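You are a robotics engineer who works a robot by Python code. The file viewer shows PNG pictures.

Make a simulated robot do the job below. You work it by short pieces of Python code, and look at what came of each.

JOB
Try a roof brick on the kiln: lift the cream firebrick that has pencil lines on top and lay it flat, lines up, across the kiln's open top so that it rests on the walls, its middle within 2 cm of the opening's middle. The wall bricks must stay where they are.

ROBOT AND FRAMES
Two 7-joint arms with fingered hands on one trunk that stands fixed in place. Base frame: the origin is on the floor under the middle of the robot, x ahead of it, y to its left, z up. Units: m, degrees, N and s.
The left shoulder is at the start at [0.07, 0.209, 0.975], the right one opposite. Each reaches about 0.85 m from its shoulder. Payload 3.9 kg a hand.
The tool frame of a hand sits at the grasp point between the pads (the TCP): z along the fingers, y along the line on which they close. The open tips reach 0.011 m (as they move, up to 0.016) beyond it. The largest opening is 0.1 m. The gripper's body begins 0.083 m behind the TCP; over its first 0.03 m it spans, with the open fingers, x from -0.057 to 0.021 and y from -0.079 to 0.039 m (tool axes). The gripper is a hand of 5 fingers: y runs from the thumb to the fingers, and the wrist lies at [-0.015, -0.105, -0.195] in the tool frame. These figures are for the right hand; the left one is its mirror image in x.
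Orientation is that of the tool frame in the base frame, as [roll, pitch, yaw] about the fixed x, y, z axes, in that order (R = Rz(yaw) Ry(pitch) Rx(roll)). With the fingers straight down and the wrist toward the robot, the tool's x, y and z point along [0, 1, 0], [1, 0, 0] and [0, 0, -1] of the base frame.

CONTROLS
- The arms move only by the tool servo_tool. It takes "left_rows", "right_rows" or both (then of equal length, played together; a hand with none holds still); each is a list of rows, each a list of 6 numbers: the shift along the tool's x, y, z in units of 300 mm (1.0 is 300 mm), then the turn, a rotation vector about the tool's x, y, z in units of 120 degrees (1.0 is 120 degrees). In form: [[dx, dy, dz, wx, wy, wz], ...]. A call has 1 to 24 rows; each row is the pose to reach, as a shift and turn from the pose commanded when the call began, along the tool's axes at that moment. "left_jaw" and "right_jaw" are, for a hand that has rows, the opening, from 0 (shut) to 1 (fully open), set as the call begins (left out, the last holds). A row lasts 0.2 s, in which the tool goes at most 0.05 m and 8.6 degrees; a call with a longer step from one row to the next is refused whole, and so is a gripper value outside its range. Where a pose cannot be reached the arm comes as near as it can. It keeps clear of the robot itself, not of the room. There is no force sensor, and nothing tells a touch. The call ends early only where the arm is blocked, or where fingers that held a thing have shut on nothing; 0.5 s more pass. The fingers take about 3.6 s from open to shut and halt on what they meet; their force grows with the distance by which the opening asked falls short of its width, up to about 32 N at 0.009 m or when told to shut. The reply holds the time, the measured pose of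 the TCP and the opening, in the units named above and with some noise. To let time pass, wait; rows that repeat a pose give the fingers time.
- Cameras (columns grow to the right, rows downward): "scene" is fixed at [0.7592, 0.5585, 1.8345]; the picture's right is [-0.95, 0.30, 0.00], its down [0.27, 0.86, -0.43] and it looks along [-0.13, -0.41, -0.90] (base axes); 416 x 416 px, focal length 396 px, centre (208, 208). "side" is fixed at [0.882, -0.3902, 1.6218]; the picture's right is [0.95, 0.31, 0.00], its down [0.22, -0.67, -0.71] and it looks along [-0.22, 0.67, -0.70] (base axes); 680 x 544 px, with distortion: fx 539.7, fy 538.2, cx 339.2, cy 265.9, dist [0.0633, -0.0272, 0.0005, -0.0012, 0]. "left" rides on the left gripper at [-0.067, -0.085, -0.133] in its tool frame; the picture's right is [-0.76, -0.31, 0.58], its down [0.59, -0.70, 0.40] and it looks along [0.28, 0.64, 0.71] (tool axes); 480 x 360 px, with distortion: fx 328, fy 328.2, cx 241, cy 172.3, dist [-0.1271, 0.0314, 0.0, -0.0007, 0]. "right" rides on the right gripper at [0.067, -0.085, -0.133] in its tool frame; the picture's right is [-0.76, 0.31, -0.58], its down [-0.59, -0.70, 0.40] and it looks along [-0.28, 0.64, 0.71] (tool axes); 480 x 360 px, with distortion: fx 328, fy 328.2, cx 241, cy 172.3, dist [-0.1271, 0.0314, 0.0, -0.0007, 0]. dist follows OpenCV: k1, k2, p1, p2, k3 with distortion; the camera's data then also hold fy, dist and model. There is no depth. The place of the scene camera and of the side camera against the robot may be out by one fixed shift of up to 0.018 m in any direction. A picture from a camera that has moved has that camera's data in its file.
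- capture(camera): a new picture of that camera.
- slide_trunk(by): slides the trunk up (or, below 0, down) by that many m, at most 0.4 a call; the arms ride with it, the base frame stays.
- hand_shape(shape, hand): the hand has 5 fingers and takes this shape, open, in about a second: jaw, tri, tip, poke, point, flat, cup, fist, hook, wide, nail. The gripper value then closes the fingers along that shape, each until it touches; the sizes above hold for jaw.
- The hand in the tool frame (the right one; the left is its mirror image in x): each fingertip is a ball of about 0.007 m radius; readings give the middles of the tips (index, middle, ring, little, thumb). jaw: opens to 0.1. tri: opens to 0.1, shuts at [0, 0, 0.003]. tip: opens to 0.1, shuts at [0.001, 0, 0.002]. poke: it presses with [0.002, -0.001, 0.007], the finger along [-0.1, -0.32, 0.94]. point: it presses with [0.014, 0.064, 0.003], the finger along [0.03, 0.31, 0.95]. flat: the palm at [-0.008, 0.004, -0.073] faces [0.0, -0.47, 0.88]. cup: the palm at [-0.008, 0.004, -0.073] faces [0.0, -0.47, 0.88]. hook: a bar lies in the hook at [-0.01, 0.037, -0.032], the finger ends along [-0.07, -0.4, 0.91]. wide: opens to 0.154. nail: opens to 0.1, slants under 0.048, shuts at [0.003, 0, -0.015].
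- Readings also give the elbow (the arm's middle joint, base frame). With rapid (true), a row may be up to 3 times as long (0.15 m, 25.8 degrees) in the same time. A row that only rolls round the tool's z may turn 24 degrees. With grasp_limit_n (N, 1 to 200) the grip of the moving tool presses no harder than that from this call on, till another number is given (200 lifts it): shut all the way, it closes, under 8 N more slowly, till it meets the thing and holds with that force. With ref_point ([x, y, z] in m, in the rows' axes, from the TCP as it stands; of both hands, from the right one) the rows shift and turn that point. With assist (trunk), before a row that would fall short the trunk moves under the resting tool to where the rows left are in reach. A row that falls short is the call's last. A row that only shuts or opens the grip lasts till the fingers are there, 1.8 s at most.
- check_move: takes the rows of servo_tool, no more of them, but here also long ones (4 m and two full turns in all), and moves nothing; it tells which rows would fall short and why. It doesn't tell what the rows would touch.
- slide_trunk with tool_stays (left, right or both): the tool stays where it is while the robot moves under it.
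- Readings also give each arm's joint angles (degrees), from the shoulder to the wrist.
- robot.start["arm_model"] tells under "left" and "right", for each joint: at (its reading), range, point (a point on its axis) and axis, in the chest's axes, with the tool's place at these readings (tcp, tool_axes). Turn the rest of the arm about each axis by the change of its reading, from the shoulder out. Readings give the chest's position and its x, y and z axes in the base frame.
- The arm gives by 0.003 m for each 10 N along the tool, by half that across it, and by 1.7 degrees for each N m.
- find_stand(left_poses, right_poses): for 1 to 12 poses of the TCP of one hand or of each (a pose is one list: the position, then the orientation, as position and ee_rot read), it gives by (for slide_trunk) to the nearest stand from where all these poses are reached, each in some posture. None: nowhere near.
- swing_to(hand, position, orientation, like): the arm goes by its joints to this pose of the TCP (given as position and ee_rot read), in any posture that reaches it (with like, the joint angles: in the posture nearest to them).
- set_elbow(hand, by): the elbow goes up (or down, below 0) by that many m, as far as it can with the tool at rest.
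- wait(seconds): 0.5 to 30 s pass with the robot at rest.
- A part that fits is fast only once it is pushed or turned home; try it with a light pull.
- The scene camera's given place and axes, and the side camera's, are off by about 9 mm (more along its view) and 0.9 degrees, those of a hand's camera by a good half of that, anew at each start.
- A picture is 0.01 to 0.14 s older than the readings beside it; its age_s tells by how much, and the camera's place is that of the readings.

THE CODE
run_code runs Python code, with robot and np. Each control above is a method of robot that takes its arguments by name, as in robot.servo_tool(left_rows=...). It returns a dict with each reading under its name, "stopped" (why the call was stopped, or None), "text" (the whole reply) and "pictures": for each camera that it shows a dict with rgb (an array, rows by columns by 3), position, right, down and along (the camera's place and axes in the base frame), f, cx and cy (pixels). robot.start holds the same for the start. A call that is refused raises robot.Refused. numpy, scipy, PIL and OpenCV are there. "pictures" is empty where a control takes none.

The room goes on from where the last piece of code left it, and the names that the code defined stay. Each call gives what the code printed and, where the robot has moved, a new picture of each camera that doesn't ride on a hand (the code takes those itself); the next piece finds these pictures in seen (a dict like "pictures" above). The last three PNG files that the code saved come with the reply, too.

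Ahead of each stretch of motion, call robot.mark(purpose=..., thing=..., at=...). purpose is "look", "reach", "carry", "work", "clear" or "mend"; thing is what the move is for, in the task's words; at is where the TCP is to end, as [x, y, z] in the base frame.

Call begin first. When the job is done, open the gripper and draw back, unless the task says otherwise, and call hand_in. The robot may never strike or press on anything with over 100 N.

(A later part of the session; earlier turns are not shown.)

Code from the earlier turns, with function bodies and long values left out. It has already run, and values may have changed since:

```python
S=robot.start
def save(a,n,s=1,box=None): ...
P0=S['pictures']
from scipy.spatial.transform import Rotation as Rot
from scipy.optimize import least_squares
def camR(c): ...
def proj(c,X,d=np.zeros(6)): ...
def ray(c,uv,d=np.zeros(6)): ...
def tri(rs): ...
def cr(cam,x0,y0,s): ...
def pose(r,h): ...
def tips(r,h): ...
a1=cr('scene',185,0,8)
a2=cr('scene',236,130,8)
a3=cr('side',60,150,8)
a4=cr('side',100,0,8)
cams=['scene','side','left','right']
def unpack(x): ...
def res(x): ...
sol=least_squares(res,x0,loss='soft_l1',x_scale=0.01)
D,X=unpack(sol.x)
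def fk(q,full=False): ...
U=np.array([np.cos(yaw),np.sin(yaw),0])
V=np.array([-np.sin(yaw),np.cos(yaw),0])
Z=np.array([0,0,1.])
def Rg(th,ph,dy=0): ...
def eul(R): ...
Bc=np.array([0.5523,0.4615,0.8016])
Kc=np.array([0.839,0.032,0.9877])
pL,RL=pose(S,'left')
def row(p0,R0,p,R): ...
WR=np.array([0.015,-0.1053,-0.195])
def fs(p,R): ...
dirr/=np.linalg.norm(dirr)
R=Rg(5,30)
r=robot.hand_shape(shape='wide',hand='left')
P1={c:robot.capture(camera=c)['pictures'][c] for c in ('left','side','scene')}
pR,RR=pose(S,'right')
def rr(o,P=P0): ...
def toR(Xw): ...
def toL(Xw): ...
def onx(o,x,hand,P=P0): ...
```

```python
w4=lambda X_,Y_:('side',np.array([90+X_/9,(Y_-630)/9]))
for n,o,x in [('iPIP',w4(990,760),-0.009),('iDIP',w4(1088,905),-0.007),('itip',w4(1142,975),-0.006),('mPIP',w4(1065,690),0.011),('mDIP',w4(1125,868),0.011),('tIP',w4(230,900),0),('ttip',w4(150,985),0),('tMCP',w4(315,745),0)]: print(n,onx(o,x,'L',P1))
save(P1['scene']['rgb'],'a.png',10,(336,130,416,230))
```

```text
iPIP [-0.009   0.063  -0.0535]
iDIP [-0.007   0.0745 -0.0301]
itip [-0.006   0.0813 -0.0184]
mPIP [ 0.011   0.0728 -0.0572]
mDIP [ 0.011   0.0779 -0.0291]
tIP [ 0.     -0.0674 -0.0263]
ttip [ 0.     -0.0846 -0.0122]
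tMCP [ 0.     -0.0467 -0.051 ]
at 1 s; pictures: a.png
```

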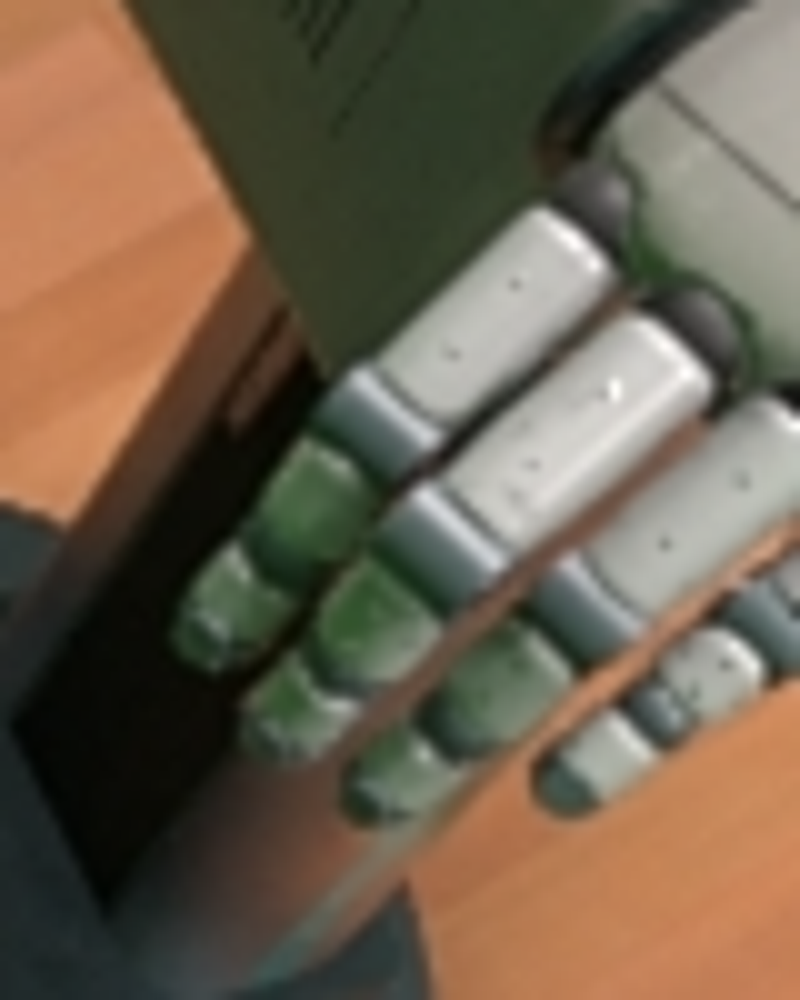

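```python
# joints in left tool frame: jaw-open (gap .1) and wide-open (gap .1523)
J0={'i':[(-.012,.030,-.076),(-.009,.042,-.0365),(-.007,.051,-.014),(-.0063,.055,-.0005)],
    'm':[(.010,.0345,-.079),(.011,.058,-.0407),(.011,.058,-.010),(.011,.0572,.0037)],
    'r':[(.031,.0275,-.079),(.0285,.046,-.0414),(.028,.0545,-.014),(.0275,.058,-.0005)],
    'l':[(.048,.0185,-.0795),(.045,.0352,-.049),(.044,.0454,-.032),(.043,.054,-.021)],
    't':[(0,-.046,-.09),(0,-.047,-.051),(0,-.0605,-.017),(0,-.058,.003)]}
J1={'i':[(-.012,.030,-.076),(-.009,.063,-.0535),(-.007,.0745,-.0305),(-.0055,.0808,-.0187)],
    'm':[(.010,.0345,-.079),(.011,.0728,-.0572),(.011,.078,-.028),(.0107,.0823,-.0135)],
    'r':[(.031,.0275,-.079),(.029,.063,-.055),(.0285,.075,-.029),(.0283,.0807,-.0162)],
    'l':[(.048,.0185,-.0795),(.047,.047,-.059),(.046,.062,-.047),(.0455,.073,-.0378)],
    't':[(0,-.046,-.09),(0,-.046,-.053),(0,-.0674,-.0263),(0,-.0848,-.0128)]}
RAD={'i':[.009,.008,.0072,.007],'m':[.009,.008,.0072,.007],'r':[.009,.008,.0072,.007],'l':[.008,.007,.0065,.0062],'t':[.016,.012,.0095,.0085]}
def finger(f,g):
    s=(g-0.1)/0.0523; A=np.array(J0[f]);B=np.array(J1[f]); out=[A[0]]
    for k in range(3):
        a=A[k+1]-A[k]; b=B[k+1]-B[k]
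        an=(1-s)*np.arctan2(a[1],a[2])+s*np.arctan2(b[1],b[2]); L=(1-s)*np.hypot(*a[1:])+s*np.hypot(*b[1:])
        out.append(out[-1]+[(1-s)*a[0]+s*b[0],L*np.sin(an),L*np.cos(an)])
    out=np.array(out); t=np.linspace(0,3,61)
    return np.array([np.interp(t,range(4),out[:,i]) for i in range(3)]).T,np.interp(t,range(4),RAD[f])
UVZ=np.array([U,V,Z])
def loc(f,g,R,o):
    P,r=finger(f,g); return P@(UVZ@R).T+o,r
def dbox(P,r,u0,u1):
    du=np.maximum(u0-P[:,0],P[:,0]-u1); dz=P[:,2]
    d=np.where((du>0)&(dz>0),np.hypot(du,dz),np.maximum(du,dz))-r; i=d.argmin()
    return d[i],np.degrees(np.arctan2(max(dz[i],0),max(du[i],1e-9))),P[i]
def dtube(P,r): return (np.hypot(P[:,0]+0.0794,P[:,2]+0.0498)-r-0.0125).min()
def evalg(th,ph,dep,uo=0):
    R=Rg(th,ph); o=np.array([uo,0,-dep]); s=''
    for f in 'timrl':
        for g in np.arange(0.152,0.08,-0.0005):
            P,r=loc(f,g,R,o); d,a,pc=dbox(P,r,-.057,.057)
            if d<0: break
        c=dtube(P,r) if f=='t' else dbox(P,r,0.0838-0.05*P[-1,1],1)[0]
        s+=f' | {f} g{g*1e3:.0f} a{a:.0f} tip{-P[-1,2]*1e3:.0f} c{c*1e3:.0f}'
    w=Kc+U*uo+R@WR
    print(th,ph,dep,uo,'short %.0f'%((np.hypot(w[0]-0.07,w[1]-0.209)-0.622)*1e3),s)
for th,ph in ((0,0),(0,20),(5,20),(5,25),(0,30),(5,30),(8,30),(5,35),(10,25)):
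    for dep in (0.012,0.016,0.02): evalg(th,ph,dep,0.002)
```

```text
0 0 0.012 0.002 short 70  | t g128 a26 tip10 c20 | i g117 a23 tip7 c10 | m g109 a0 tip13 c12 | r g114 a21 tip8 c8 | l g87 a90 tip-6 c25
0 0 0.016 0.002 short 70  | t g135 a35 tip11 c18 | i g120 a23 tip10 c9 | m g109 a0 tip17 c12 | r g117 a26 tip12 c7 | l g104 a82 tip-6 c18
0 0 0.02 0.002 short 70  | t g148 a45 tip10 c19 | i g123 a25 tip13 c7 | m g110 a3 tip21 c12 | r g120 a21 tip15 c6 | l g112 a46 tip-4 c15
0 20 0.012 0.002 short 39  | t g130 a34 tip9 c20 | i g117 a22 tip5 c10 | m g109 a3 tip17 c12 | r g122 a22 tip16 c5 | l g126 a50 tip0 c9
0 20 0.016 0.002 short 39  | t g139 a43 tip10 c19 | i g119 a21 tip9 c9 | m g110 a7 tip21 c12 | r g126 a28 tip19 c3 | l g133 a47 tip2 c6
0 20 0.02 0.002 short 39  | t g152 a49 tip8 c21 | i g122 a23 tip12 c7 | m g111 a0 tip25 c11 | r g130 a23 tip22 c1 | l g141 a52 tip4 c3
5 20 0.012 0.002 short 25  | t g138 a37 tip13 c16 | i g115 a27 tip0 c12 | m g111 a5 tip11 c11 | r g120 a32 tip11 c6 | l g119 a53 tip-3 c13
5 20 0.016 0.002 short 25  | t g151 a42 tip12 c17 | i g118 a27 tip4 c11 | m g112 a9 tip15 c10 | r g124 a28 tip13 c4 | l g127 a56 tip-1 c10
5 20 0.02 0.002 short 25  | t g152 a45 tip16 c13 | i g121 a27 tip6 c9 | m g113 a15 tip18 c10 | r g128 a24 tip16 c2 | l g134 a55 tip0 c7
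5 25 0.012 0.002 short 19  | t g141 a34 tip12 c17 | i g115 a29 tip0 c12 | m g111 a5 tip12 c11 | r g123 a32 tip12 c4 | l g127 a55 tip-1 c9
5 25 0.016 0.002 short 19  | t g152 a38 tip12 c17 | i g118 a28 tip3 c11 | m g112 a10 tip16 c10 | r g127 a28 tip15 c2 | l g135 a59 tip0 c6
5 25 0.02 0.002 short 19  | t g152 a39 tip16 c13 | i g121 a27 tip6 c9 | m g114 a14 tip19 c9 | r g132 a34 tip17 c1 | l g144 a59 tip2 c4
0 30 0.012 0.002 short 26  | t g132 a34 tip9 c21 | i g116 a23 tip5 c10 | m g110 a1 tip19 c12 | r g129 a29 tip19 c2 | l g146 a60 tip4 c2
0 30 0.016 0.002 short 26  | t g146 a46 tip8 c21 | i g119 a24 tip8 c9 | m g111 a3 tip22 c11 | r g133 a23 tip22 c-0 | l g152 a62 tip6 c-0
0 30 0.02 0.002 short 26  | t g152 a50 tip9 c20 | i g123 a29 tip11 c7 | m g111 a4 tip26 c11 | r g138 a27 tip25 c-2 | l g152 a60 tip10 c-0
5 30 0.012 0.002 short 14  | t g145 a40 tip11 c18 | i g115 a25 tip-0 c12 | m g111 a5 tip13 c11 | r g126 a30 tip14 c3 | l g137 a61 tip1 c5
5 30 0.016 0.002 short 14  | t g152 a43 tip12 c17 | i g118 a28 tip3 c11 | m g113 a9 tip16 c10 | r g130 a35 tip16 c1 | l g146 a62 tip2 c3
5 30 0.02 0.002 short 14  | t g152 a45 tip16 c13 | i g121 a31 tip6 c9 | m g114 a11 tip20 c9 | r g136 a31 tip19 c-1 | l g152 a67 tip4 c1
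8 30 0.012 0.002 short 7  | t g152 a41 tip13 c16 | i g113 a30 tip-3 c14 | m g111 a12 tip9 c11 | r g123 a34 tip11 c4 | l g131 a57 tip-1 c8
8 30 0.016 0.002 short 7  | t g152 a42 tip17 c12 | i g117 a29 tip-0 c12 | m g113 a15 tip13 c10 | r g128 a30 tip13 c2 | l g140 a62 tip-0 c5
8 30 0.02 0.002 short 7  | t g152 a43 tip21 c8 | i g120 a33 tip3 c10 | m g115 a9 tip16 c9 | r g134 a37 tip15 c-0 | l g150 a66 tip1 c2
5 35 0.012 0.002 short 9  | t g151 a45 tip9 c20 | i g114 a31 tip-0 c12 | m g111 a14 tip13 c11 | r g129 a36 tip15 c1 | l g150 a65 tip2 c1
5 35 0.016 0.002 short 9  | t g152 a47 tip13 c16 | i g118 a27 tip3 c11 | m g113 a15 tip17 c10 | r g135 a30 tip17 c-1 | l g152 a63 tip5 c0
5 35 0.02 0.002 short 9  | t g152 a50 tip17 c12 | i g121 a29 tip6 c9 | m g115 a7 tip20 c9 | r g140 a35 tip20 c-3 | l g152 a51 tip9 c0
10 25 0.012 0.002 short 7  | t g152 a33 tip15 c14 | i g112 a40 tip-4 c15 | m g111 a10 tip6 c11 | r g119 a31 tip7 c6 | l g119 a57 tip-4 c13
10 25 0.016 0.002 short 7  | t g152 a32 tip19 c10 | i g116 a34 tip-2 c13 | m g113 a13 tip10 c10 | r g124 a38 tip10 c4 | l g127 a61 tip-3 c11
10 25 0.02 0.002 short 7  | t g152 a30 tip23 c6 | i g119 a35 tip1 c11 | m g115 a19 tip13 c9 | r g129 a36 tip12 c2 | l g136 a61 tip-2 c8
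at 1 s; pictures: none, as the robot has not moved
```

```python
for th,ph in ((0,0),(0,20),(3,20),(0,25),(3,25),(0,30),(3,30)):
  for uo in (-0.003,-0.006,-0.009):
    for dep in (0.014,0.018): evalg(th,ph,dep,uo)
```

```text
0 0 0.014 -0.003 short 65  | t g114 a14 tip15 c15 | i g127 a25 tip6 c10 | m g120 a5 tip12 c11 | r g125 a18 tip7 c8 | l g96 a90 tip-6 c27
0 0 0.018 -0.003 short 65  | t g121 a35 tip18 c12 | i g130 a27 tip9 c9 | m g121 a11 tip16 c11 | r g128 a19 tip10 c7 | l g112 a90 tip-6 c20
0 0 0.014 -0.006 short 63  | t g102 a0 tip17 c15 | i g132 a24 tip4 c11 | m g127 a6 tip10 c11 | r g131 a21 tip5 c9 | l g96 a90 tip-6 c29
0 0 0.018 -0.006 short 63  | t g107 a31 tip20 c11 | i g135 a26 tip7 c9 | m g128 a7 tip14 c10 | r g134 a23 tip8 c8 | l g112 a90 tip-6 c23
0 0 0.014 -0.009 short 60  | t g97 a0 tip17 c15 | i g137 a24 tip2 c11 | m g134 a8 tip8 c11 | r g137 a21 tip3 c10 | l g96 a90 tip-6 c32
0 0 0.018 -0.009 short 60  | t g97 a0 tip21 c11 | i g140 a27 tip5 c10 | m g135 a10 tip11 c10 | r g140 a23 tip6 c8 | l g112 a90 tip-6 c26
0 20 0.014 -0.003 short 34  | t g114 a14 tip15 c15 | i g126 a23 tip5 c10 | m g121 a4 tip16 c11 | r g134 a22 tip14 c5 | l g137 a48 tip-1 c10
0 20 0.018 -0.003 short 34  | t g125 a40 tip16 c13 | i g129 a23 tip8 c9 | m g122 a8 tip19 c10 | r g138 a29 tip17 c3 | l g144 a54 tip1 c7
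0 20 0.014 -0.006 short 31  | t g102 a0 tip17 c15 | i g131 a27 tip3 c11 | m g129 a12 tip13 c10 | r g140 a27 tip13 c5 | l g142 a48 tip-2 c11
0 20 0.018 -0.006 short 31  | t g111 a36 tip20 c11 | i g134 a28 tip6 c9 | m g130 a5 tip17 c10 | r g144 a25 tip15 c3 | l g149 a55 tip-1 c9
0 20 0.014 -0.009 short 29  | t g97 a0 tip17 c15 | i g136 a26 tip1 c12 | m g136 a9 tip11 c10 | r g146 a23 tip11 c6 | l g146 a49 tip-4 c13
0 20 0.018 -0.009 short 29  | t g97 a0 tip21 c11 | i g139 a28 tip4 c10 | m g137 a15 tip14 c9 | r g151 a32 tip13 c4 | l g152 a51 tip-2 c11
3 20 0.014 -0.003 short 26  | t g118 a28 tip18 c12 | i g125 a29 tip1 c12 | m g122 a12 tip12 c10 | r g133 a27 tip11 c5 | l g133 a51 tip-3 c12
3 20 0.018 -0.003 short 26  | t g130 a32 tip19 c10 | i g128 a25 tip4 c10 | m g124 a7 tip15 c10 | r g137 a24 tip14 c4 | l g140 a51 tip-1 c10
3 20 0.014 -0.006 short 23  | t g103 a25 tip20 c12 | i g129 a28 tip-0 c12 | m g129 a14 tip10 c10 | r g138 a33 tip9 c6 | l g137 a52 tip-4 c14
3 20 0.018 -0.006 short 23  | t g114 a27 tip22 c7 | i g133 a30 tip3 c11 | m g131 a15 tip13 c9 | r g143 a31 tip12 c4 | l g144 a53 tip-3 c12
3 20 0.014 -0.009 short 20  | t g97 a0 tip20 c12 | i g134 a28 tip-2 c13 | m g135 a12 tip7 c10 | r g144 a29 tip7 c7 | l g140 a67 tip-6 c16
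3 20 0.018 -0.009 short 20  | t g97 a0 tip24 c8 | i g138 a31 tip1 c12 | m g138 a14 tip10 c9 | r g149 a28 tip9 c5 | l g148 a55 tip-4 c14
0 25 0.014 -0.003 short 28  | t g115 a33 tip15 c15 | i g126 a24 tip4 c10 | m g122 a4 tip16 c10 | r g138 a23 tip16 c3 | l g147 a53 tip1 c6
0 25 0.018 -0.003 short 28  | t g128 a37 tip16 c13 | i g129 a23 tip7 c9 | m g123 a7 tip20 c10 | r g142 a29 tip19 c1 | l g152 a55 tip3 c5
0 25 0.014 -0.006 short 25  | t g102 a0 tip17 c15 | i g131 a27 tip3 c11 | m g129 a11 tip14 c10 | r g144 a28 tip14 c4 | l g151 a55 tip-1 c8
0 25 0.018 -0.006 short 25  | t g114 a32 tip19 c11 | i g134 a27 tip6 c9 | m g130 a4 tip18 c9 | r g148 a26 tip17 c2 | l g152 a50 tip3 c8
0 25 0.014 -0.009 short 22  | t g97 a0 tip17 c15 | i g136 a26 tip1 c12 | m g136 a9 tip12 c10 | r g150 a25 tip12 c4 | l g152 a51 tip-1 c11
0 25 0.018 -0.009 short 22  | t g97 a29 tip21 c11 | i g139 a27 tip4 c10 | m g138 a14 tip15 c9 | r g152 a31 tip15 c4 | l g152 a58 tip3 c11
3 25 0.014 -0.003 short 20  | t g120 a34 tip17 c12 | i g125 a25 tip1 c12 | m g123 a13 tip13 c10 | r g136 a28 tip13 c4 | l g142 a56 tip-1 c9
3 25 0.018 -0.003 short 20  | t g134 a38 tip18 c11 | i g128 a30 tip4 c10 | m g124 a6 tip16 c9 | r g140 a25 tip15 c2 | l g150 a57 tip0 c6
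3 25 0.014 -0.006 short 17  | t g105 a31 tip19 c12 | i g129 a28 tip-0 c12 | m g129 a15 tip10 c10 | r g142 a34 tip11 c5 | l g146 a58 tip-3 c11
3 25 0.018 -0.006 short 17  | t g118 a33 tip22 c8 | i g133 a29 tip2 c11 | m g131 a14 tip14 c9 | r g146 a32 tip13 c3 | l g152 a60 tip-1 c9
3 25 0.014 -0.009 short 14  | t g97 a0 tip20 c12 | i g134 a28 tip-2 c13 | m g136 a13 tip8 c10 | r g148 a31 tip9 c5 | l g150 a54 tip-4 c13
3 25 0.018 -0.009 short 14  | t g99 a20 tip24 c8 | i g138 a30 tip0 c12 | m g139 a14 tip11 c9 | r g152 a30 tip11 c4 | l g152 a59 tip-1 c12
0 30 0.014 -0.003 short 22  | t g118 a39 tip14 c16 | i g126 a28 tip4 c10 | m g122 a2 tip17 c10 | r g142 a31 tip17 c1 | l g152 a53 tip4 c5
0 30 0.018 -0.003 short 22  | t g132 a42 tip15 c14 | i g129 a26 tip7 c9 | m g124 a4 tip21 c10 | r g146 a27 tip20 c-0 | l g152 a55 tip8 c5
0 30 0.014 -0.006 short 19  | t g104 a35 tip16 c15 | i g131 a26 tip3 c11 | m g130 a9 tip15 c10 | r g148 a27 tip16 c2 | l g152 a62 tip4 c8
0 30 0.018 -0.006 short 19  | t g117 a37 tip18 c11 | i g134 a25 tip6 c9 | m g131 a12 tip19 c9 | r g152 a33 tip18 c1 | l g152 a0 tip8 c8
0 30 0.014 -0.009 short 16  | t g97 a0 tip17 c15 | i g136 a30 tip1 c12 | m g137 a8 tip13 c9 | r g152 a33 tip14 c4 | l g152 a59 tip4 c11
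0 30 0.018 -0.009 short 16  | t g100 a33 tip21 c11 | i g139 a30 tip4 c10 | m g139 a11 tip16 c8 | r g152 a22 tip18 c4 | l g152 a0 tip8 c11
3 30 0.014 -0.003 short 14  | t g124 a30 tip17 c13 | i g125 a30 tip1 c12 | m g123 a10 tip14 c10 | r g139 a27 tip14 c2 | l g152 a59 tip0 c5
3 30 0.018 -0.003 short 14  | t g140 a43 tip16 c13 | i g128 a29 tip4 c10 | m g125 a14 tip17 c9 | r g144 a33 tip17 c0 | l g152 a59 tip4 c5
3 30 0.014 -0.006 short 11  | t g108 a27 tip19 c12 | i g129 a28 tip-0 c12 | m g130 a9 tip11 c9 | r g146 a34 tip12 c3 | l g152 a58 tip0 c8
3 30 0.018 -0.006 short 11  | t g123 a38 tip21 c8 | i g133 a28 tip2 c10 | m g132 a13 tip14 c8 | r g151 a32 tip14 c1 | l g152 a54 tip4 c8
3 30 0.014 -0.009 short 9  | t g97 a0 tip20 c12 | i g134 a28 tip-2 c13 | m g137 a18 tip9 c9 | r g152 a32 tip10 c4 | l g152 a56 tip0 c11
3 30 0.018 -0.009 short 9  | t g103 a25 tip23 c7 | i g138 a29 tip1 c11 | m g140 a13 tip12 c8 | r g152 a36 tip14 c4 | l g152 a0 tip4 c11
at 1 s; pictures: none, as the robot has not moved
```

```python
from scipy.spatial.transform import Slerp
cmd={'p':pL.copy(),'R':RL.copy()}
def ease(n): t=np.arange(1,n+1)/n; return (1-np.cos(np.pi*t))/2
def line(p,R,n):
    rv=Rot.from_matrix(cmd['R'].T@R).as_rotvec()
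    return [(cmd['p']+(p-cmd['p'])*s,cmd['R']@Rot.from_rotvec(rv*s).as_matrix()) for s in ease(n)]
def rows(path): return [[float(a) for a in row(cmd['p'],cmd['R'],p,R)] for p,R in path]
def show(r):
    print('stopped',r['stopped'])
    for k in r:
        if k.startswith('left') or k in('time','chest position'): print(k,r[k])
def go(path,**kw):
    r=robot.servo_tool(left_rows=rows(path),**kw)
    cmd['p'],cmd['R']=path[-1][0].copy(),path[-1][1].copy()
    show(r); p,R=pose(r,'left')
    print('err uvz',(UVZ@(p-cmd['p'])).round(4),np.degrees(UVZ@Rot.from_matrix(R@cmd['R'].T).as_rotvec()).round(2))
    if r['stopped']: print(r['text'])
    return r
def snap(cs=('left','side','scene')): return {c:robot.capture(camera=c)['pictures'][c] for c in cs}
RG=Rg(2,22)
hov=Bc-U*0.004+Z*0.035
path=line(hov,RG,16)
t=robot.check_move(left_rows=rows(path))['text']; print(t)
if t.startswith('every row'):
    robot.mark(purpose='reach',thing='cream firebrick with pencil lines',at=[0.549,0.461,0.790])
    r2=go(path,left_jaw=0.88)
    P2=snap()
    save(P2['left']['rgb'],'a.png',2.5)
    save(P2['side']['rgb'],'b.png',7,(240,160,400,310))
    save(P2['scene']['rgb'],'c.png',7,(190,260,370,416))
```

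```text
every row is in reach
left fingertips at the last pose, as now bent (base frame): [[0.626, 0.48, 0.859], [0.624, 0.494, 0.848], [0.619, 0.51, 0.844], [0.604, 0.532, 0.857], [0.465, 0.441, 0.846]]
stopped None
time 4.6
left_position [0.5501, 0.4592, 0.8347]
left_ee_rot [177.9, 22.4, 103.9]
left_finger_gap 0.1355
left_shape wide
left_fingertips [[-0.0054, 0.073, -0.0124], [0.0106, 0.0746, -0.0075], [0.0279, 0.0757, -0.0119], [0.045, 0.0689, -0.0349], [-0.0004, -0.0764, -0.0083]]
left_joint angles [119.8, 93.4, 66.3, 95.2, -66.5, -61.6, 38.2]
left_elbow [0.0823, 0.4987, 0.9706]
left joints allow a turn about the tool's z of [100.0, -130.0]
chest position [-0.001, -0.0001, 0.9758]
err uvz [ 0.0013 -0.0017 -0.0019] [-0.41  0.06 -0.01]
at 5 s; pictures: scene, side, a.png, b.png, c.png
```

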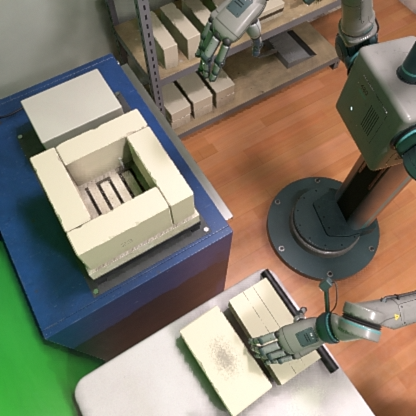

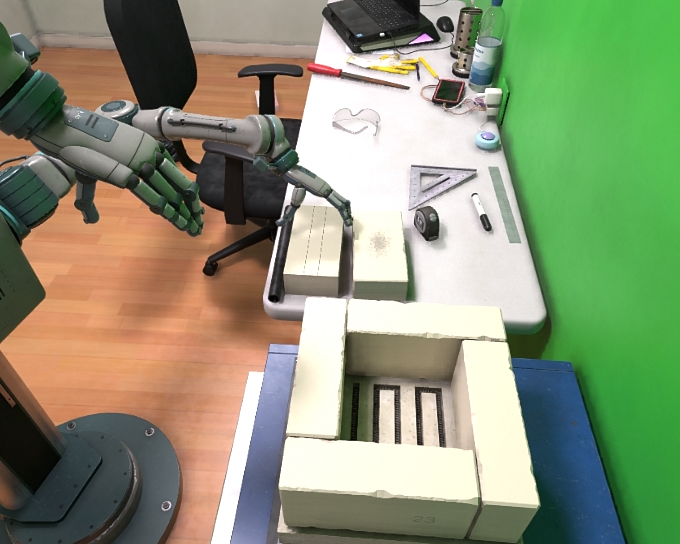

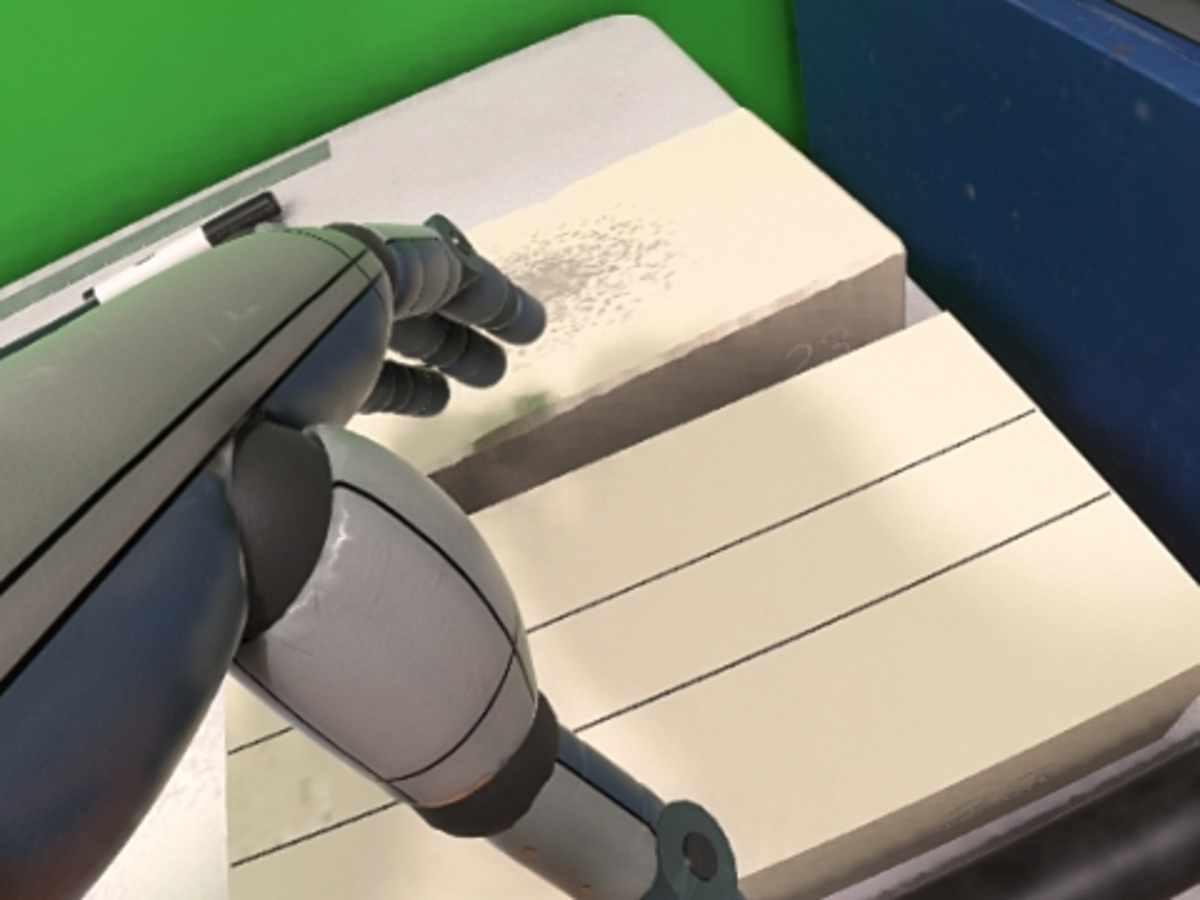

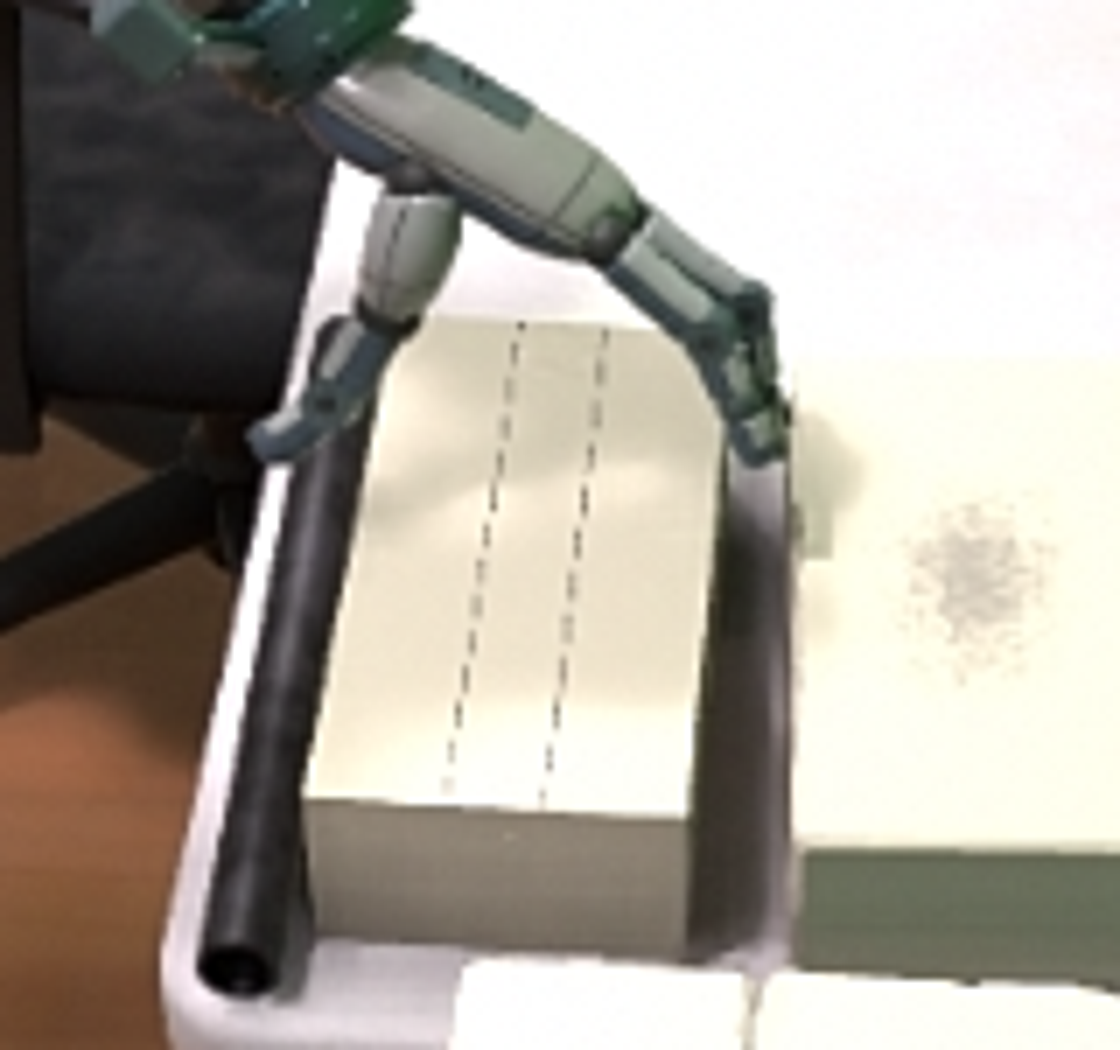

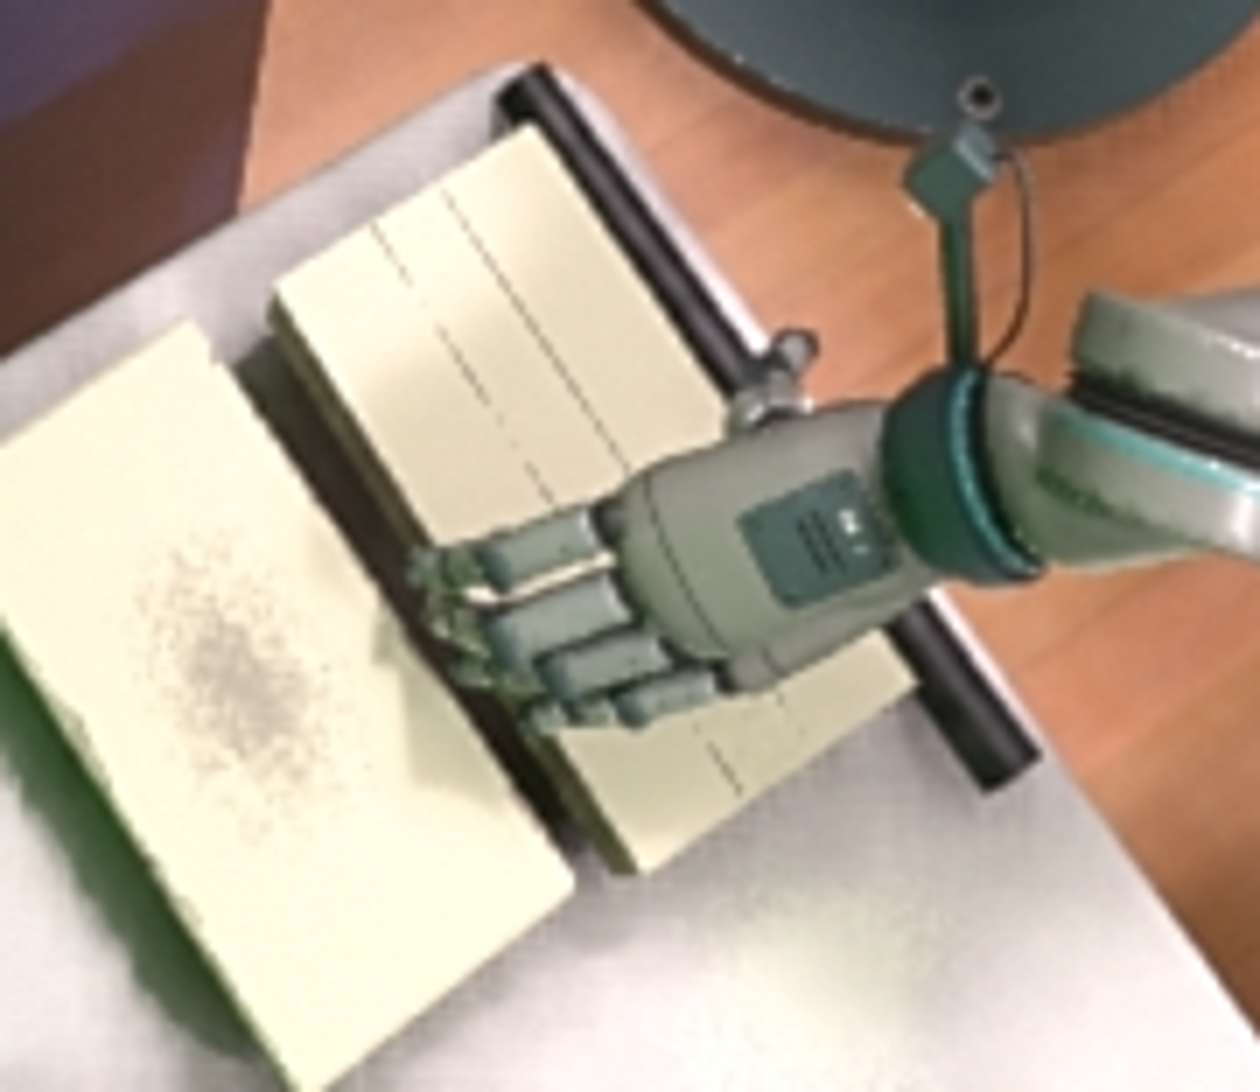

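```python
rr2=robot.capture(camera='left'); show(rr2)
p2,R2=pose(rr2,'left')
s2=cr('side',240,160,7); c2=cr('scene',190,260,7); l25=cr('left',0,0,2.5)
T2=tips(rr2,'left')
extra=[('B_FR',P2,l25(946,311)),('C_NR',P2,l25(904,246)),('C_FR',P2,l25(742,107))]
lines=[('B_FR','B_FL',P2,l25(470,515)),('B_FR','B_FL',P2,l25(700,415)),('B_NR','B_NL',P2,l25(742,877)),('B_NR','B_NL',P2,l25(1199,644)),('B_NR','B_FR',P2,l25(1199,587))]
known2=[(T2[4],P2,s2(275,440)),(T2[0],P2,s2(757,443)),(T2[4],P2,c2(797,345)),(T2[0],P2,c2(425,565)),(T2[0],P2,l25(518,318)),(T2[1],P2,l25(481,362)),(T2[2],P2,l25(426,393))]
def res2(x):
    D,X=unpack(x); r=list(res(x))
    for k,P,(c,uv) in extra: r+=list((proj(P[c],X[k],D[c])[0]-uv)/(1.0 if k[0]=='B' else 2))
    for T,P,(c,uv) in known2: r+=list((proj(P[c],T,D[c])[0]-uv)/(0.7 if c!='left' else 2))
    for a,b,P,(c,uv) in lines:
        p,v=ray(P[c],uv,D[c]); n=np.cross(X[a]-p,X[b]-p); n/=np.linalg.norm(n); r.append(n@v*328/1.0)
    return np.array(r)
print(res2(sol.x)[222:].round(1))
sol2=least_squares(res2,sol.x,loss='soft_l1',x_scale=0.01); D,X=unpack(sol2.x); print(sol2.cost,sol2.fun[222:].round(1))
for c in cams: print(c,D[c][:3].round(4),np.degrees(D[c][3:]).round(2))
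for g in 'BCKI': print(g,np.mean([X[g+'_'+s] for s in('NR','FR','FL','NL')],0).round(4))
for k in ('B_NR','B_FR','B_FL','B_NL','B_NRb','tubeR','tubeL','C_NR','C_NL'): print(k,(UVZ@(X[k]-Bc)).round(4))
def onx2(o,x,P,pp,R):
    p,v=ray(P[o[0]],o[1],D[o[0]]); p=R.T@(p-pp); v=R.T@v
    return (p+v*(x-p[0])/v[0]).round(4)
for n,o,x in [('ttip',s2(275,440),0),('tIP',s2(330,402),0),('tMCP',s2(390,315),0),('tCMC',s2(415,185),0),('iPIP',s2(712,340),-.009),('iDIP',s2(745,408),-.007),('itip',s2(757,443),-.0054),('mPIP',s2(750,303),.011)]: print(n,onx2(o,x,P2,p2,R2))
avg=np.mean([robot.capture(camera='side')['pictures']['side']['rgb'].astype(float) for i in range(6)],0)
save((255*(avg/255)**0.7).astype(np.uint8),'a.png',13,(265,165,365,240))
```

```text
stopped None
Traceback (most recent call last):
  File "code15", line 3, in <module>
    p2,R2=pose(rr2,'left')
          ~~~~^^^^^^^^^^^^
  File "code5", line 53, in pose
    def pose(r,h): return np.array(r[h+'_position']),Rot.from_euler('xyz',r[h+'_ee_rot'],degrees=True).as_matrix()
                                   ~^^^^^^^^^^^^^^^
KeyError: 'left_position'
at 5 s; pictures: none, as the robot has not moved
```

```python
print(rr2['text'],rr2['pictures']['left']['position'],P2['left']['position'])
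p2,R2=pose(r2,'left'); print(p2+R2@np.array([-0.067,-0.085,-0.133]))
s2=cr('side',240,160,7); c2=cr('scene',190,260,7); l25=cr('left',0,0,2.5)
T2=tips(r2,'left')
extra=[('B_FR',P2,l25(946,311)),('C_NR',P2,l25(904,246)),('C_FR',P2,l25(742,107))]
lines=[('B_FR','B_FL',P2,l25(470,515)),('B_FR','B_FL',P2,l25(700,415)),('B_NR','B_NL',P2,l25(742,877)),('B_NR','B_NL',P2,l25(1199,644)),('B_NR','B_FR',P2,l25(1199,587))]
known2=[(T2[4],P2,s2(275,440)),(T2[0],P2,s2(757,443)),(T2[4],P2,c2(797,345)),(T2[0],P2,c2(425,565)),(T2[0],P2,l25(518,318)),(T2[1],P2,l25(481,362)),(T2[2],P2,l25(426,393))]
def res2(x):
    D,X=unpack(x); r=list(res(x))
    for k,P,(c,uv) in extra: r+=list((proj(P[c],X[k],D[c])[0]-uv)/(1.0 if k[0]=='B' else 2))
    for T,P,(c,uv) in known2: r+=list((proj(P[c],T,D[c])[0]-uv)/(0.7 if c!='left' else 2))
    for a,b,P,(c,uv) in lines:
        p,v=ray(P[c],uv,D[c]); n=np.cross(X[a]-p,X[b]-p); n/=np.linalg.norm(n); r.append(n@v*328/1.0)
    return np.array(r)
print(res2(sol.x)[222:].round(1))
sol2=least_squares(res2,sol.x,loss='soft_l1',x_scale=0.01); D,X=unpack(sol2.x); print(sol2.cost,sol2.fun[222:].round(1))
for c in cams: print(c,D[c][:3].round(4),np.degrees(D[c][3:]).round(2))
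for g in 'BCKI': print(g,np.mean([X[g+'_'+s] for s in('NR','FR','FL','NL')],0).round(4))
for k in ('B_NR','B_FR','B_FL','B_NL','B_NRb','tubeR','tubeL','C_NR','C_NL'): print(k,(UVZ@(X[k]-Bc)).round(4))
def onx2(o,x,P,pp,R):
    p,v=ray(P[o[0]],o[1],D[o[0]]); p=R.T@(p-pp); v=R.T@v
    return (p+v*(x-p[0])/v[0]).round(4)
for n,o,x in [('ttip',s2(275,440),0),('tIP',s2(330,402),0),('tMCP',s2(390,315),0),('tCMC',s2(415,185),0),('iPIP',s2(712,340),-.009),('iDIP',s2(745,408),-.007),('itip',s2(757,443),-.0054),('mPIP',s2(750,303),.011)]: print(n,onx2(o,x,P2,p2,R2))
avg=np.mean([robot.capture(camera='side')['pictures']['side']['rgb'].astype(float) for i in range(4)],0)
save((255*(avg/255)**0.7).astype(np.uint8),'a.png',13,(265,165,365,240))
```

```text
taken [0.4651 0.425  0.9814] [0.4651 0.425  0.9814]
[0.46591243 0.42550591 0.98023406]
[-4.9  4.5 -1.7  2.7 -0.6  2.4  0.   1.  -1.   0.8 -1.7 -0.8  1.5 -0.2
 -0.2  1.7  0.7  1.4  0.2  1.1  1.8  2.7 -0.7  4.4  6.7]
25.991219939769806 [-0.5  0.2 -0.   0.5  0.4  0.7  0.2  0.7 -0.8  0.6 -0.9  0.4  1.8  1.2
 -0.1  0.5  0.6  0.4  0.   0.1 -0.5  0.4 -0.8  3.4  0.1]
scene [0.0119 0.0041 0.0209] [-0.24 -0.58 -0.61]
side [-0.0009 -0.0025  0.0201] [-0.16  0.18 -0.45]
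left [-0.0037  0.0018 -0.0003] [ 0.08 -0.19 -0.12]
right [ 0.0023 -0.0005 -0.0067] [-0.01  0.15  0.2 ]
B [0.5529 0.459  0.8033]
C [0.6897 0.4895 0.8018]
K [0.8383 0.032  0.9886]
I [0.8397 0.0311 0.9884]
B_NR [-0.057  -0.1169  0.0019]
B_FR [ 0.057  -0.1171  0.0017]
B_FL [0.0577 0.1121 0.0015]
B_NL [-0.0579  0.1116  0.0019]
B_NRb [-0.0568 -0.1156 -0.0594]
tubeR [-0.0769 -0.1411 -0.0481]
tubeL [-0.0812  0.158  -0.048 ]
C_NR [ 8.950e-02 -1.233e-01  1.000e-04]
C_NL [7.810e-02 1.019e-01 1.000e-04]
ttip [ 0.     -0.0768 -0.0092]
tIP [ 0.    -0.059 -0.022]
tMCP [ 0.     -0.0393 -0.0504]
tCMC [ 0.     -0.0304 -0.0914]
iPIP [-0.009   0.0604 -0.0471]
iDIP [-0.007   0.0705 -0.025 ]
itip [-0.0054  0.0742 -0.0133]
mPIP [ 0.011   0.0709 -0.0532]
at 5 s; pictures: a.png
```

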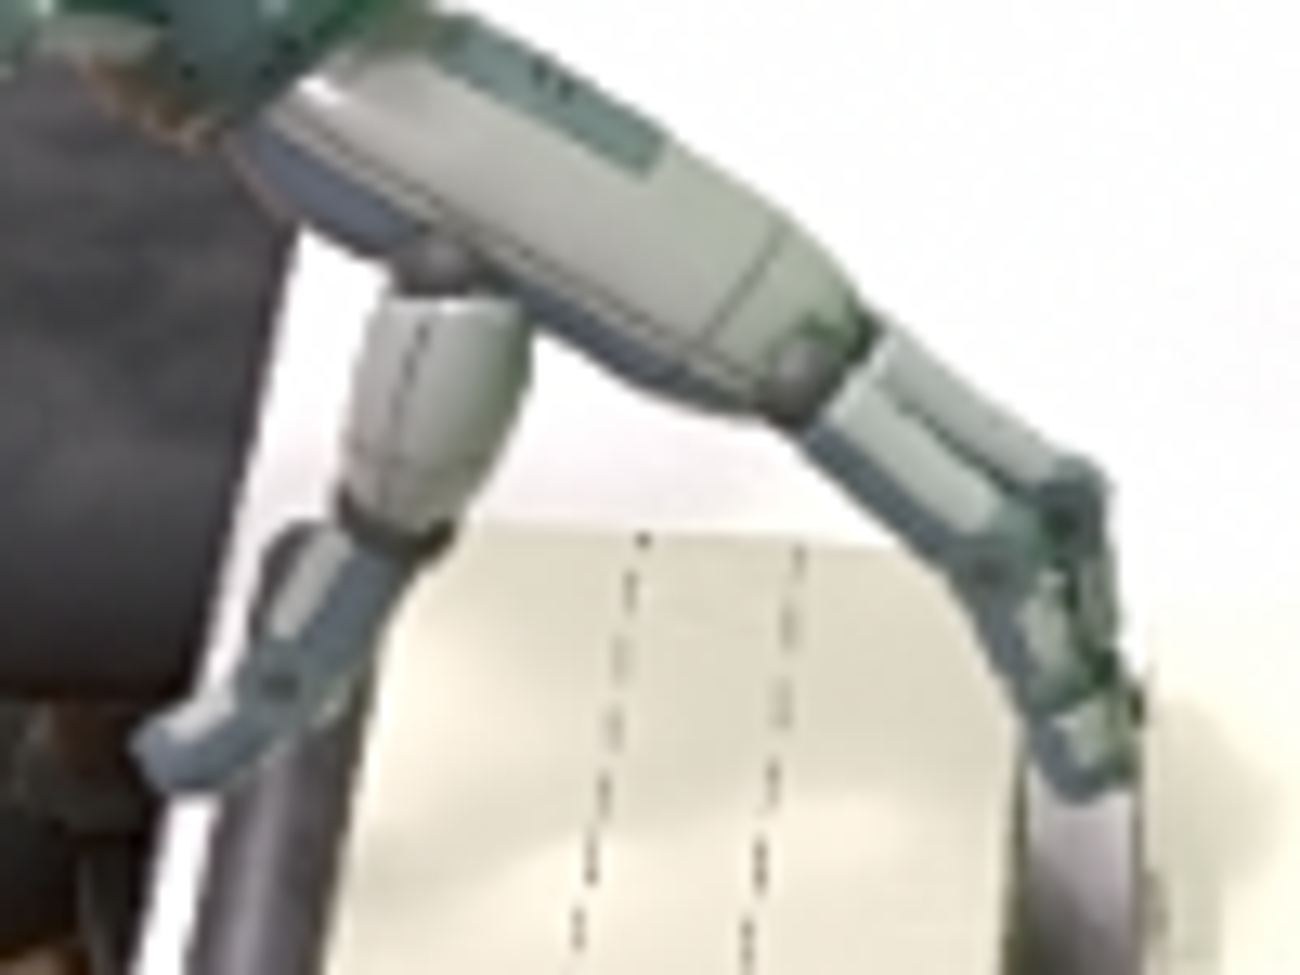

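```python
def onxt(uv,x):
    c=P0['left']; p,v=ray(c,uv,D['left']); p=RL.T@(p-pL); v=RL.T@v
    return (p+v*(x-p[0])/v[0]).round(4)
for n,uv in (('jaw',(286,341)),('wide',(281,359)),('135',(279,343))):
    print(n,[onxt(uv,x) for x in (-0.009,-0.011)])
# thumb in the wide shape: angles (meta, prox, dist) versus gap
def thumbW(g):
    s=(0.1523-g)/0.0168
    an=np.radians(np.array([21,40,52])-s*np.array([6.0,5.5,5.0])); L=[.042,.035,.022]
    out=[np.array([0,-.030,-.092])]
    for a,l in zip(an,L): out.append(out[-1]+[0,-l*np.sin(a),l*np.cos(a)])
    return np.array(out)
print(thumbW(.1523).round(4),thumbW(.1355).round(4))
TIP135=np.array(r2['left_fingertips'])
def fingW(f,g):
    if f=='t': out=thumbW(g)
    else:
        s=(0.1523-g)/0.0168; B=np.array(J1[f]); t=TIP135['imrl'.index(f)]
        da=np.arctan2(*(t-B[0])[1:])-np.arctan2(*(B[3]-B[0])[1:])
        out=(B-B[0])@Rot.from_rotvec([-da*s,0,0]).as_matrix().T+B[0]
    t=np.linspace(0,3,241)
    return np.array([np.interp(t,range(4),out[:,i]) for i in range(3)]).T,np.interp(t,range(4),RAD[f])
print([fingW(f,.1355)[0][-1].round(4) for f in 'imrl'])
RAD['t']=[.014,.0105,.0095,.0085]
finger=fingW
for th,ph in ((4,0),(8,0),(12,0),(4,15),(8,15),(12,15)):
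  for uo in (-0.002,-0.008):
    for dep in (0.02,0.026,0.032): evalg(th,ph,dep,uo)
```

```text
jaw [array([-0.009 , -0.0618, -0.0243]), array([-0.011 , -0.0627, -0.0284])]
wide [array([-0.009 , -0.0679, -0.0325]), array([-0.011 , -0.0686, -0.0363])]
135 [array([-0.009 , -0.0626, -0.0299]), array([-0.011 , -0.0635, -0.0338])]
[[ 0.     -0.03   -0.092 ]
 [ 0.     -0.0451 -0.0528]
 [ 0.     -0.0675 -0.026 ]
 [ 0.     -0.0849 -0.0124]] [[ 0.     -0.03   -0.092 ]
 [ 0.     -0.0409 -0.0514]
 [ 0.     -0.0607 -0.0226]
 [ 0.     -0.0768 -0.0076]]
[array([-0.0055,  0.0729, -0.0126]), array([ 0.0107,  0.0742, -0.0083]), array([ 0.0283,  0.0755, -0.0122]), array([ 0.0455,  0.0699, -0.034 ])]
4 0 0.02 -0.002 short 55  | t g146 a35 tip15 c14 | i g128 a22 tip5 c11 | m g124 a10 tip10 c11 | r g117 a19 tip7 c9 | l g80 a90 tip-7 c22
4 0 0.026 -0.002 short 55  | t g152 a36 tip20 c10 | i g133 a24 tip9 c8 | m g126 a5 tip15 c10 | r g123 a22 tip12 c7 | l g103 a70 tip-6 c17
4 0 0.032 -0.002 short 55  | t g152 a36 tip26 c4 | i g139 a27 tip13 c6 | m g127 a4 tip21 c9 | r g132 a25 tip15 c4 | l g120 a47 tip-3 c13
4 0 0.02 -0.008 short 50  | t g133 a33 tip18 c11 | i g138 a27 tip1 c12 | m g136 a15 tip6 c10 | r g133 a24 tip3 c10 | l g80 a90 tip-7 c28
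4 0 0.026 -0.008 short 50  | t g142 a34 tip22 c8 | i g144 a29 tip5 c9 | m g139 a15 tip11 c9 | r g141 a26 tip7 c7 | l g105 a90 tip-6 c22
4 0 0.032 -0.008 short 50  | t g152 a38 tip26 c7 | i g150 a32 tip8 c7 | m g143 a10 tip16 c7 | r g150 a29 tip11 c5 | l g131 a75 tip-6 c17
8 0 0.02 -0.002 short 44  | t g148 a32 tip20 c9 | i g127 a26 tip0 c12 | m g125 a14 tip5 c11 | r g116 a23 tip2 c10 | l g80 a90 tip-11 c25
8 0 0.026 -0.002 short 44  | t g152 a34 tip26 c5 | i g133 a28 tip4 c10 | m g128 a16 tip10 c9 | r g124 a26 tip6 c8 | l g85 a90 tip-6 c23
8 0 0.032 -0.002 short 44  | t g152 a31 tip32 c-1 | i g139 a30 tip8 c7 | m g131 a12 tip15 c8 | r g132 a29 tip10 c5 | l g112 a76 tip-6 c18
8 0 0.02 -0.008 short 39  | t g134 a27 tip23 c6 | i g137 a30 tip-3 c14 | m g136 a19 tip1 c12 | r g131 a28 tip-1 c11 | l g80 a90 tip-11 c31
8 0 0.026 -0.008 short 39  | t g143 a30 tip28 c3 | i g142 a33 tip1 c12 | m g140 a21 tip6 c10 | r g139 a30 tip2 c9 | l g85 a90 tip-6 c29
8 0 0.032 -0.008 short 39  | t g152 a34 tip32 c2 | i g149 a36 tip4 c9 | m g145 a22 tip10 c8 | r g148 a31 tip6 c7 | l g113 a90 tip-6 c23
12 0 0.02 -0.002 short 33  | t g150 a29 tip26 c4 | i g126 a32 tip-4 c15 | m g125 a18 tip0 c12 | r g115 a26 tip-2 c12 | l g80 a90 tip-15 c29
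12 0 0.026 -0.002 short 33  | t g152 a31 tip32 c-1 | i g132 a32 tip0 c12 | m g129 a19 tip5 c10 | r g123 a28 tip2 c9 | l g80 a90 tip-9 c27
12 0 0.032 -0.002 short 33  | t g152 a32 tip38 c-6 | i g138 a34 tip3 c9 | m g133 a22 tip9 c8 | r g132 a31 tip5 c7 | l g95 a90 tip-6 c23
12 0 0.02 -0.008 short 28  | t g135 a24 tip29 c1 | i g133 a68 tip-6 c18 | m g135 a31 tip-4 c14 | r g128 a52 tip-5 c15 | l g80 a90 tip-15 c34
12 0 0.026 -0.008 short 28  | t g143 a26 tip33 c-2 | i g140 a35 tip-4 c15 | m g140 a24 tip1 c12 | r g137 a33 tip-2 c12 | l g80 a90 tip-9 c33
12 0 0.032 -0.008 short 28  | t g152 a29 tip38 c-2 | i g147 a39 tip-1 c12 | m g146 a26 tip5 c9 | r g147 a35 tip1 c9 | l g95 a90 tip-6 c29
4 15 0.02 -0.002 short 31  | t g148 a37 tip15 c14 | i g128 a22 tip4 c11 | m g125 a11 tip13 c10 | r g125 a25 tip13 c6 | l g120 a49 tip-3 c12
4 15 0.026 -0.002 short 31  | t g152 a39 tip20 c10 | i g132 a24 tip8 c9 | m g126 a5 tip18 c9 | r g134 a26 tip17 c3 | l g138 a54 tip-0 c8
4 15 0.032 -0.002 short 31  | t g152 a40 tip26 c4 | i g138 a27 tip12 c6 | m g128 a6 tip24 c8 | r g144 a29 tip20 c-0 | l g152 a56 tip2 c6
4 15 0.02 -0.008 short 25  | t g135 a32 tip18 c11 | i g138 a27 tip0 c12 | m g137 a16 tip9 c10 | r g142 a27 tip9 c6 | l g133 a62 tip-5 c16
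4 15 0.026 -0.008 short 25  | t g144 a37 tip22 c9 | i g144 a30 tip4 c9 | m g141 a12 tip14 c8 | r g152 a31 tip12 c3 | l g151 a56 tip-3 c12
4 15 0.032 -0.008 short 25  | t g152 a40 tip26 c7 | i g150 a31 tip8 c7 | m g144 a12 tip19 c6 | r g152 a32 tip18 c3 | l g152 a57 tip2 c12
8 15 0.02 -0.002 short 20  | t g150 a33 tip20 c9 | i g127 a25 tip-0 c13 | m g126 a14 tip8 c10 | r g123 a25 tip8 c7 | l g112 a59 tip-5 c15
8 15 0.026 -0.002 short 20  | t g152 a36 tip26 c4 | i g132 a28 tip4 c10 | m g129 a12 tip12 c8 | r g132 a29 tip12 c4 | l g129 a55 tip-3 c12
8 15 0.032 -0.002 short 20  | t g152 a34 tip32 c-1 | i g138 a30 tip7 c7 | m g132 a13 tip18 c7 | r g144 a34 tip15 c1 | l g148 a60 tip-2 c9
8 15 0.02 -0.008 short 15  | t g136 a28 tip23 c6 | i g136 a35 tip-4 c15 | m g137 a20 tip4 c11 | r g139 a30 tip4 c8 | l g116 a90 tip-6 c21
8 15 0.026 -0.008 short 15  | t g146 a33 tip27 c4 | i g142 a32 tip-0 c12 | m g142 a22 tip8 c9 | r g150 a33 tip7 c5 | l g140 a70 tip-6 c17
8 15 0.032 -0.008 short 15  | t g152 a34 tip32 c2 | i g148 a35 tip3 c9 | m g147 a17 tip12 c6 | r g152 a34 tip13 c5 | l g152 a61 tip-3 c14
12 15 0.02 -0.002 short 10  | t g152 a30 tip26 c4 | i g125 a40 tip-4 c15 | m g126 a18 tip3 c11 | r g121 a29 tip4 c8 | l g97 a90 tip-6 c20
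12 15 0.026 -0.002 short 10  | t g152 a29 tip32 c-1 | i g131 a32 tip-1 c12 | m g130 a21 tip7 c9 | r g130 a31 tip7 c6 | l g120 a64 tip-6 c16
12 15 0.032 -0.002 short 10  | t g152 a28 tip38 c-7 | i g137 a34 tip3 c10 | m g135 a18 tip12 c7 | r g142 a36 tip10 c3 | l g139 a61 tip-4 c13
12 15 0.02 -0.008 short 5  | t g137 a25 tip29 c1 | i g131 a77 tip-7 c19 | m g137 a23 tip-1 c12 | r g136 a33 tip-0 c10 | l g97 a90 tip-6 c26
12 15 0.026 -0.008 short 5  | t g146 a28 tip33 c-1 | i g140 a39 tip-4 c15 | m g142 a25 tip3 c10 | r g146 a36 tip3 c8 | l g123 a90 tip-6 c22
12 15 0.032 -0.008 short 5  | t g152 a32 tip38 c-3 | i g146 a39 tip-1 c12 | m g148 a29 tip7 c8 | r g152 a37 tip7 c6 | l g148 a84 tip-6 c18
at 5 s; pictures: none, as the robot has not moved
```

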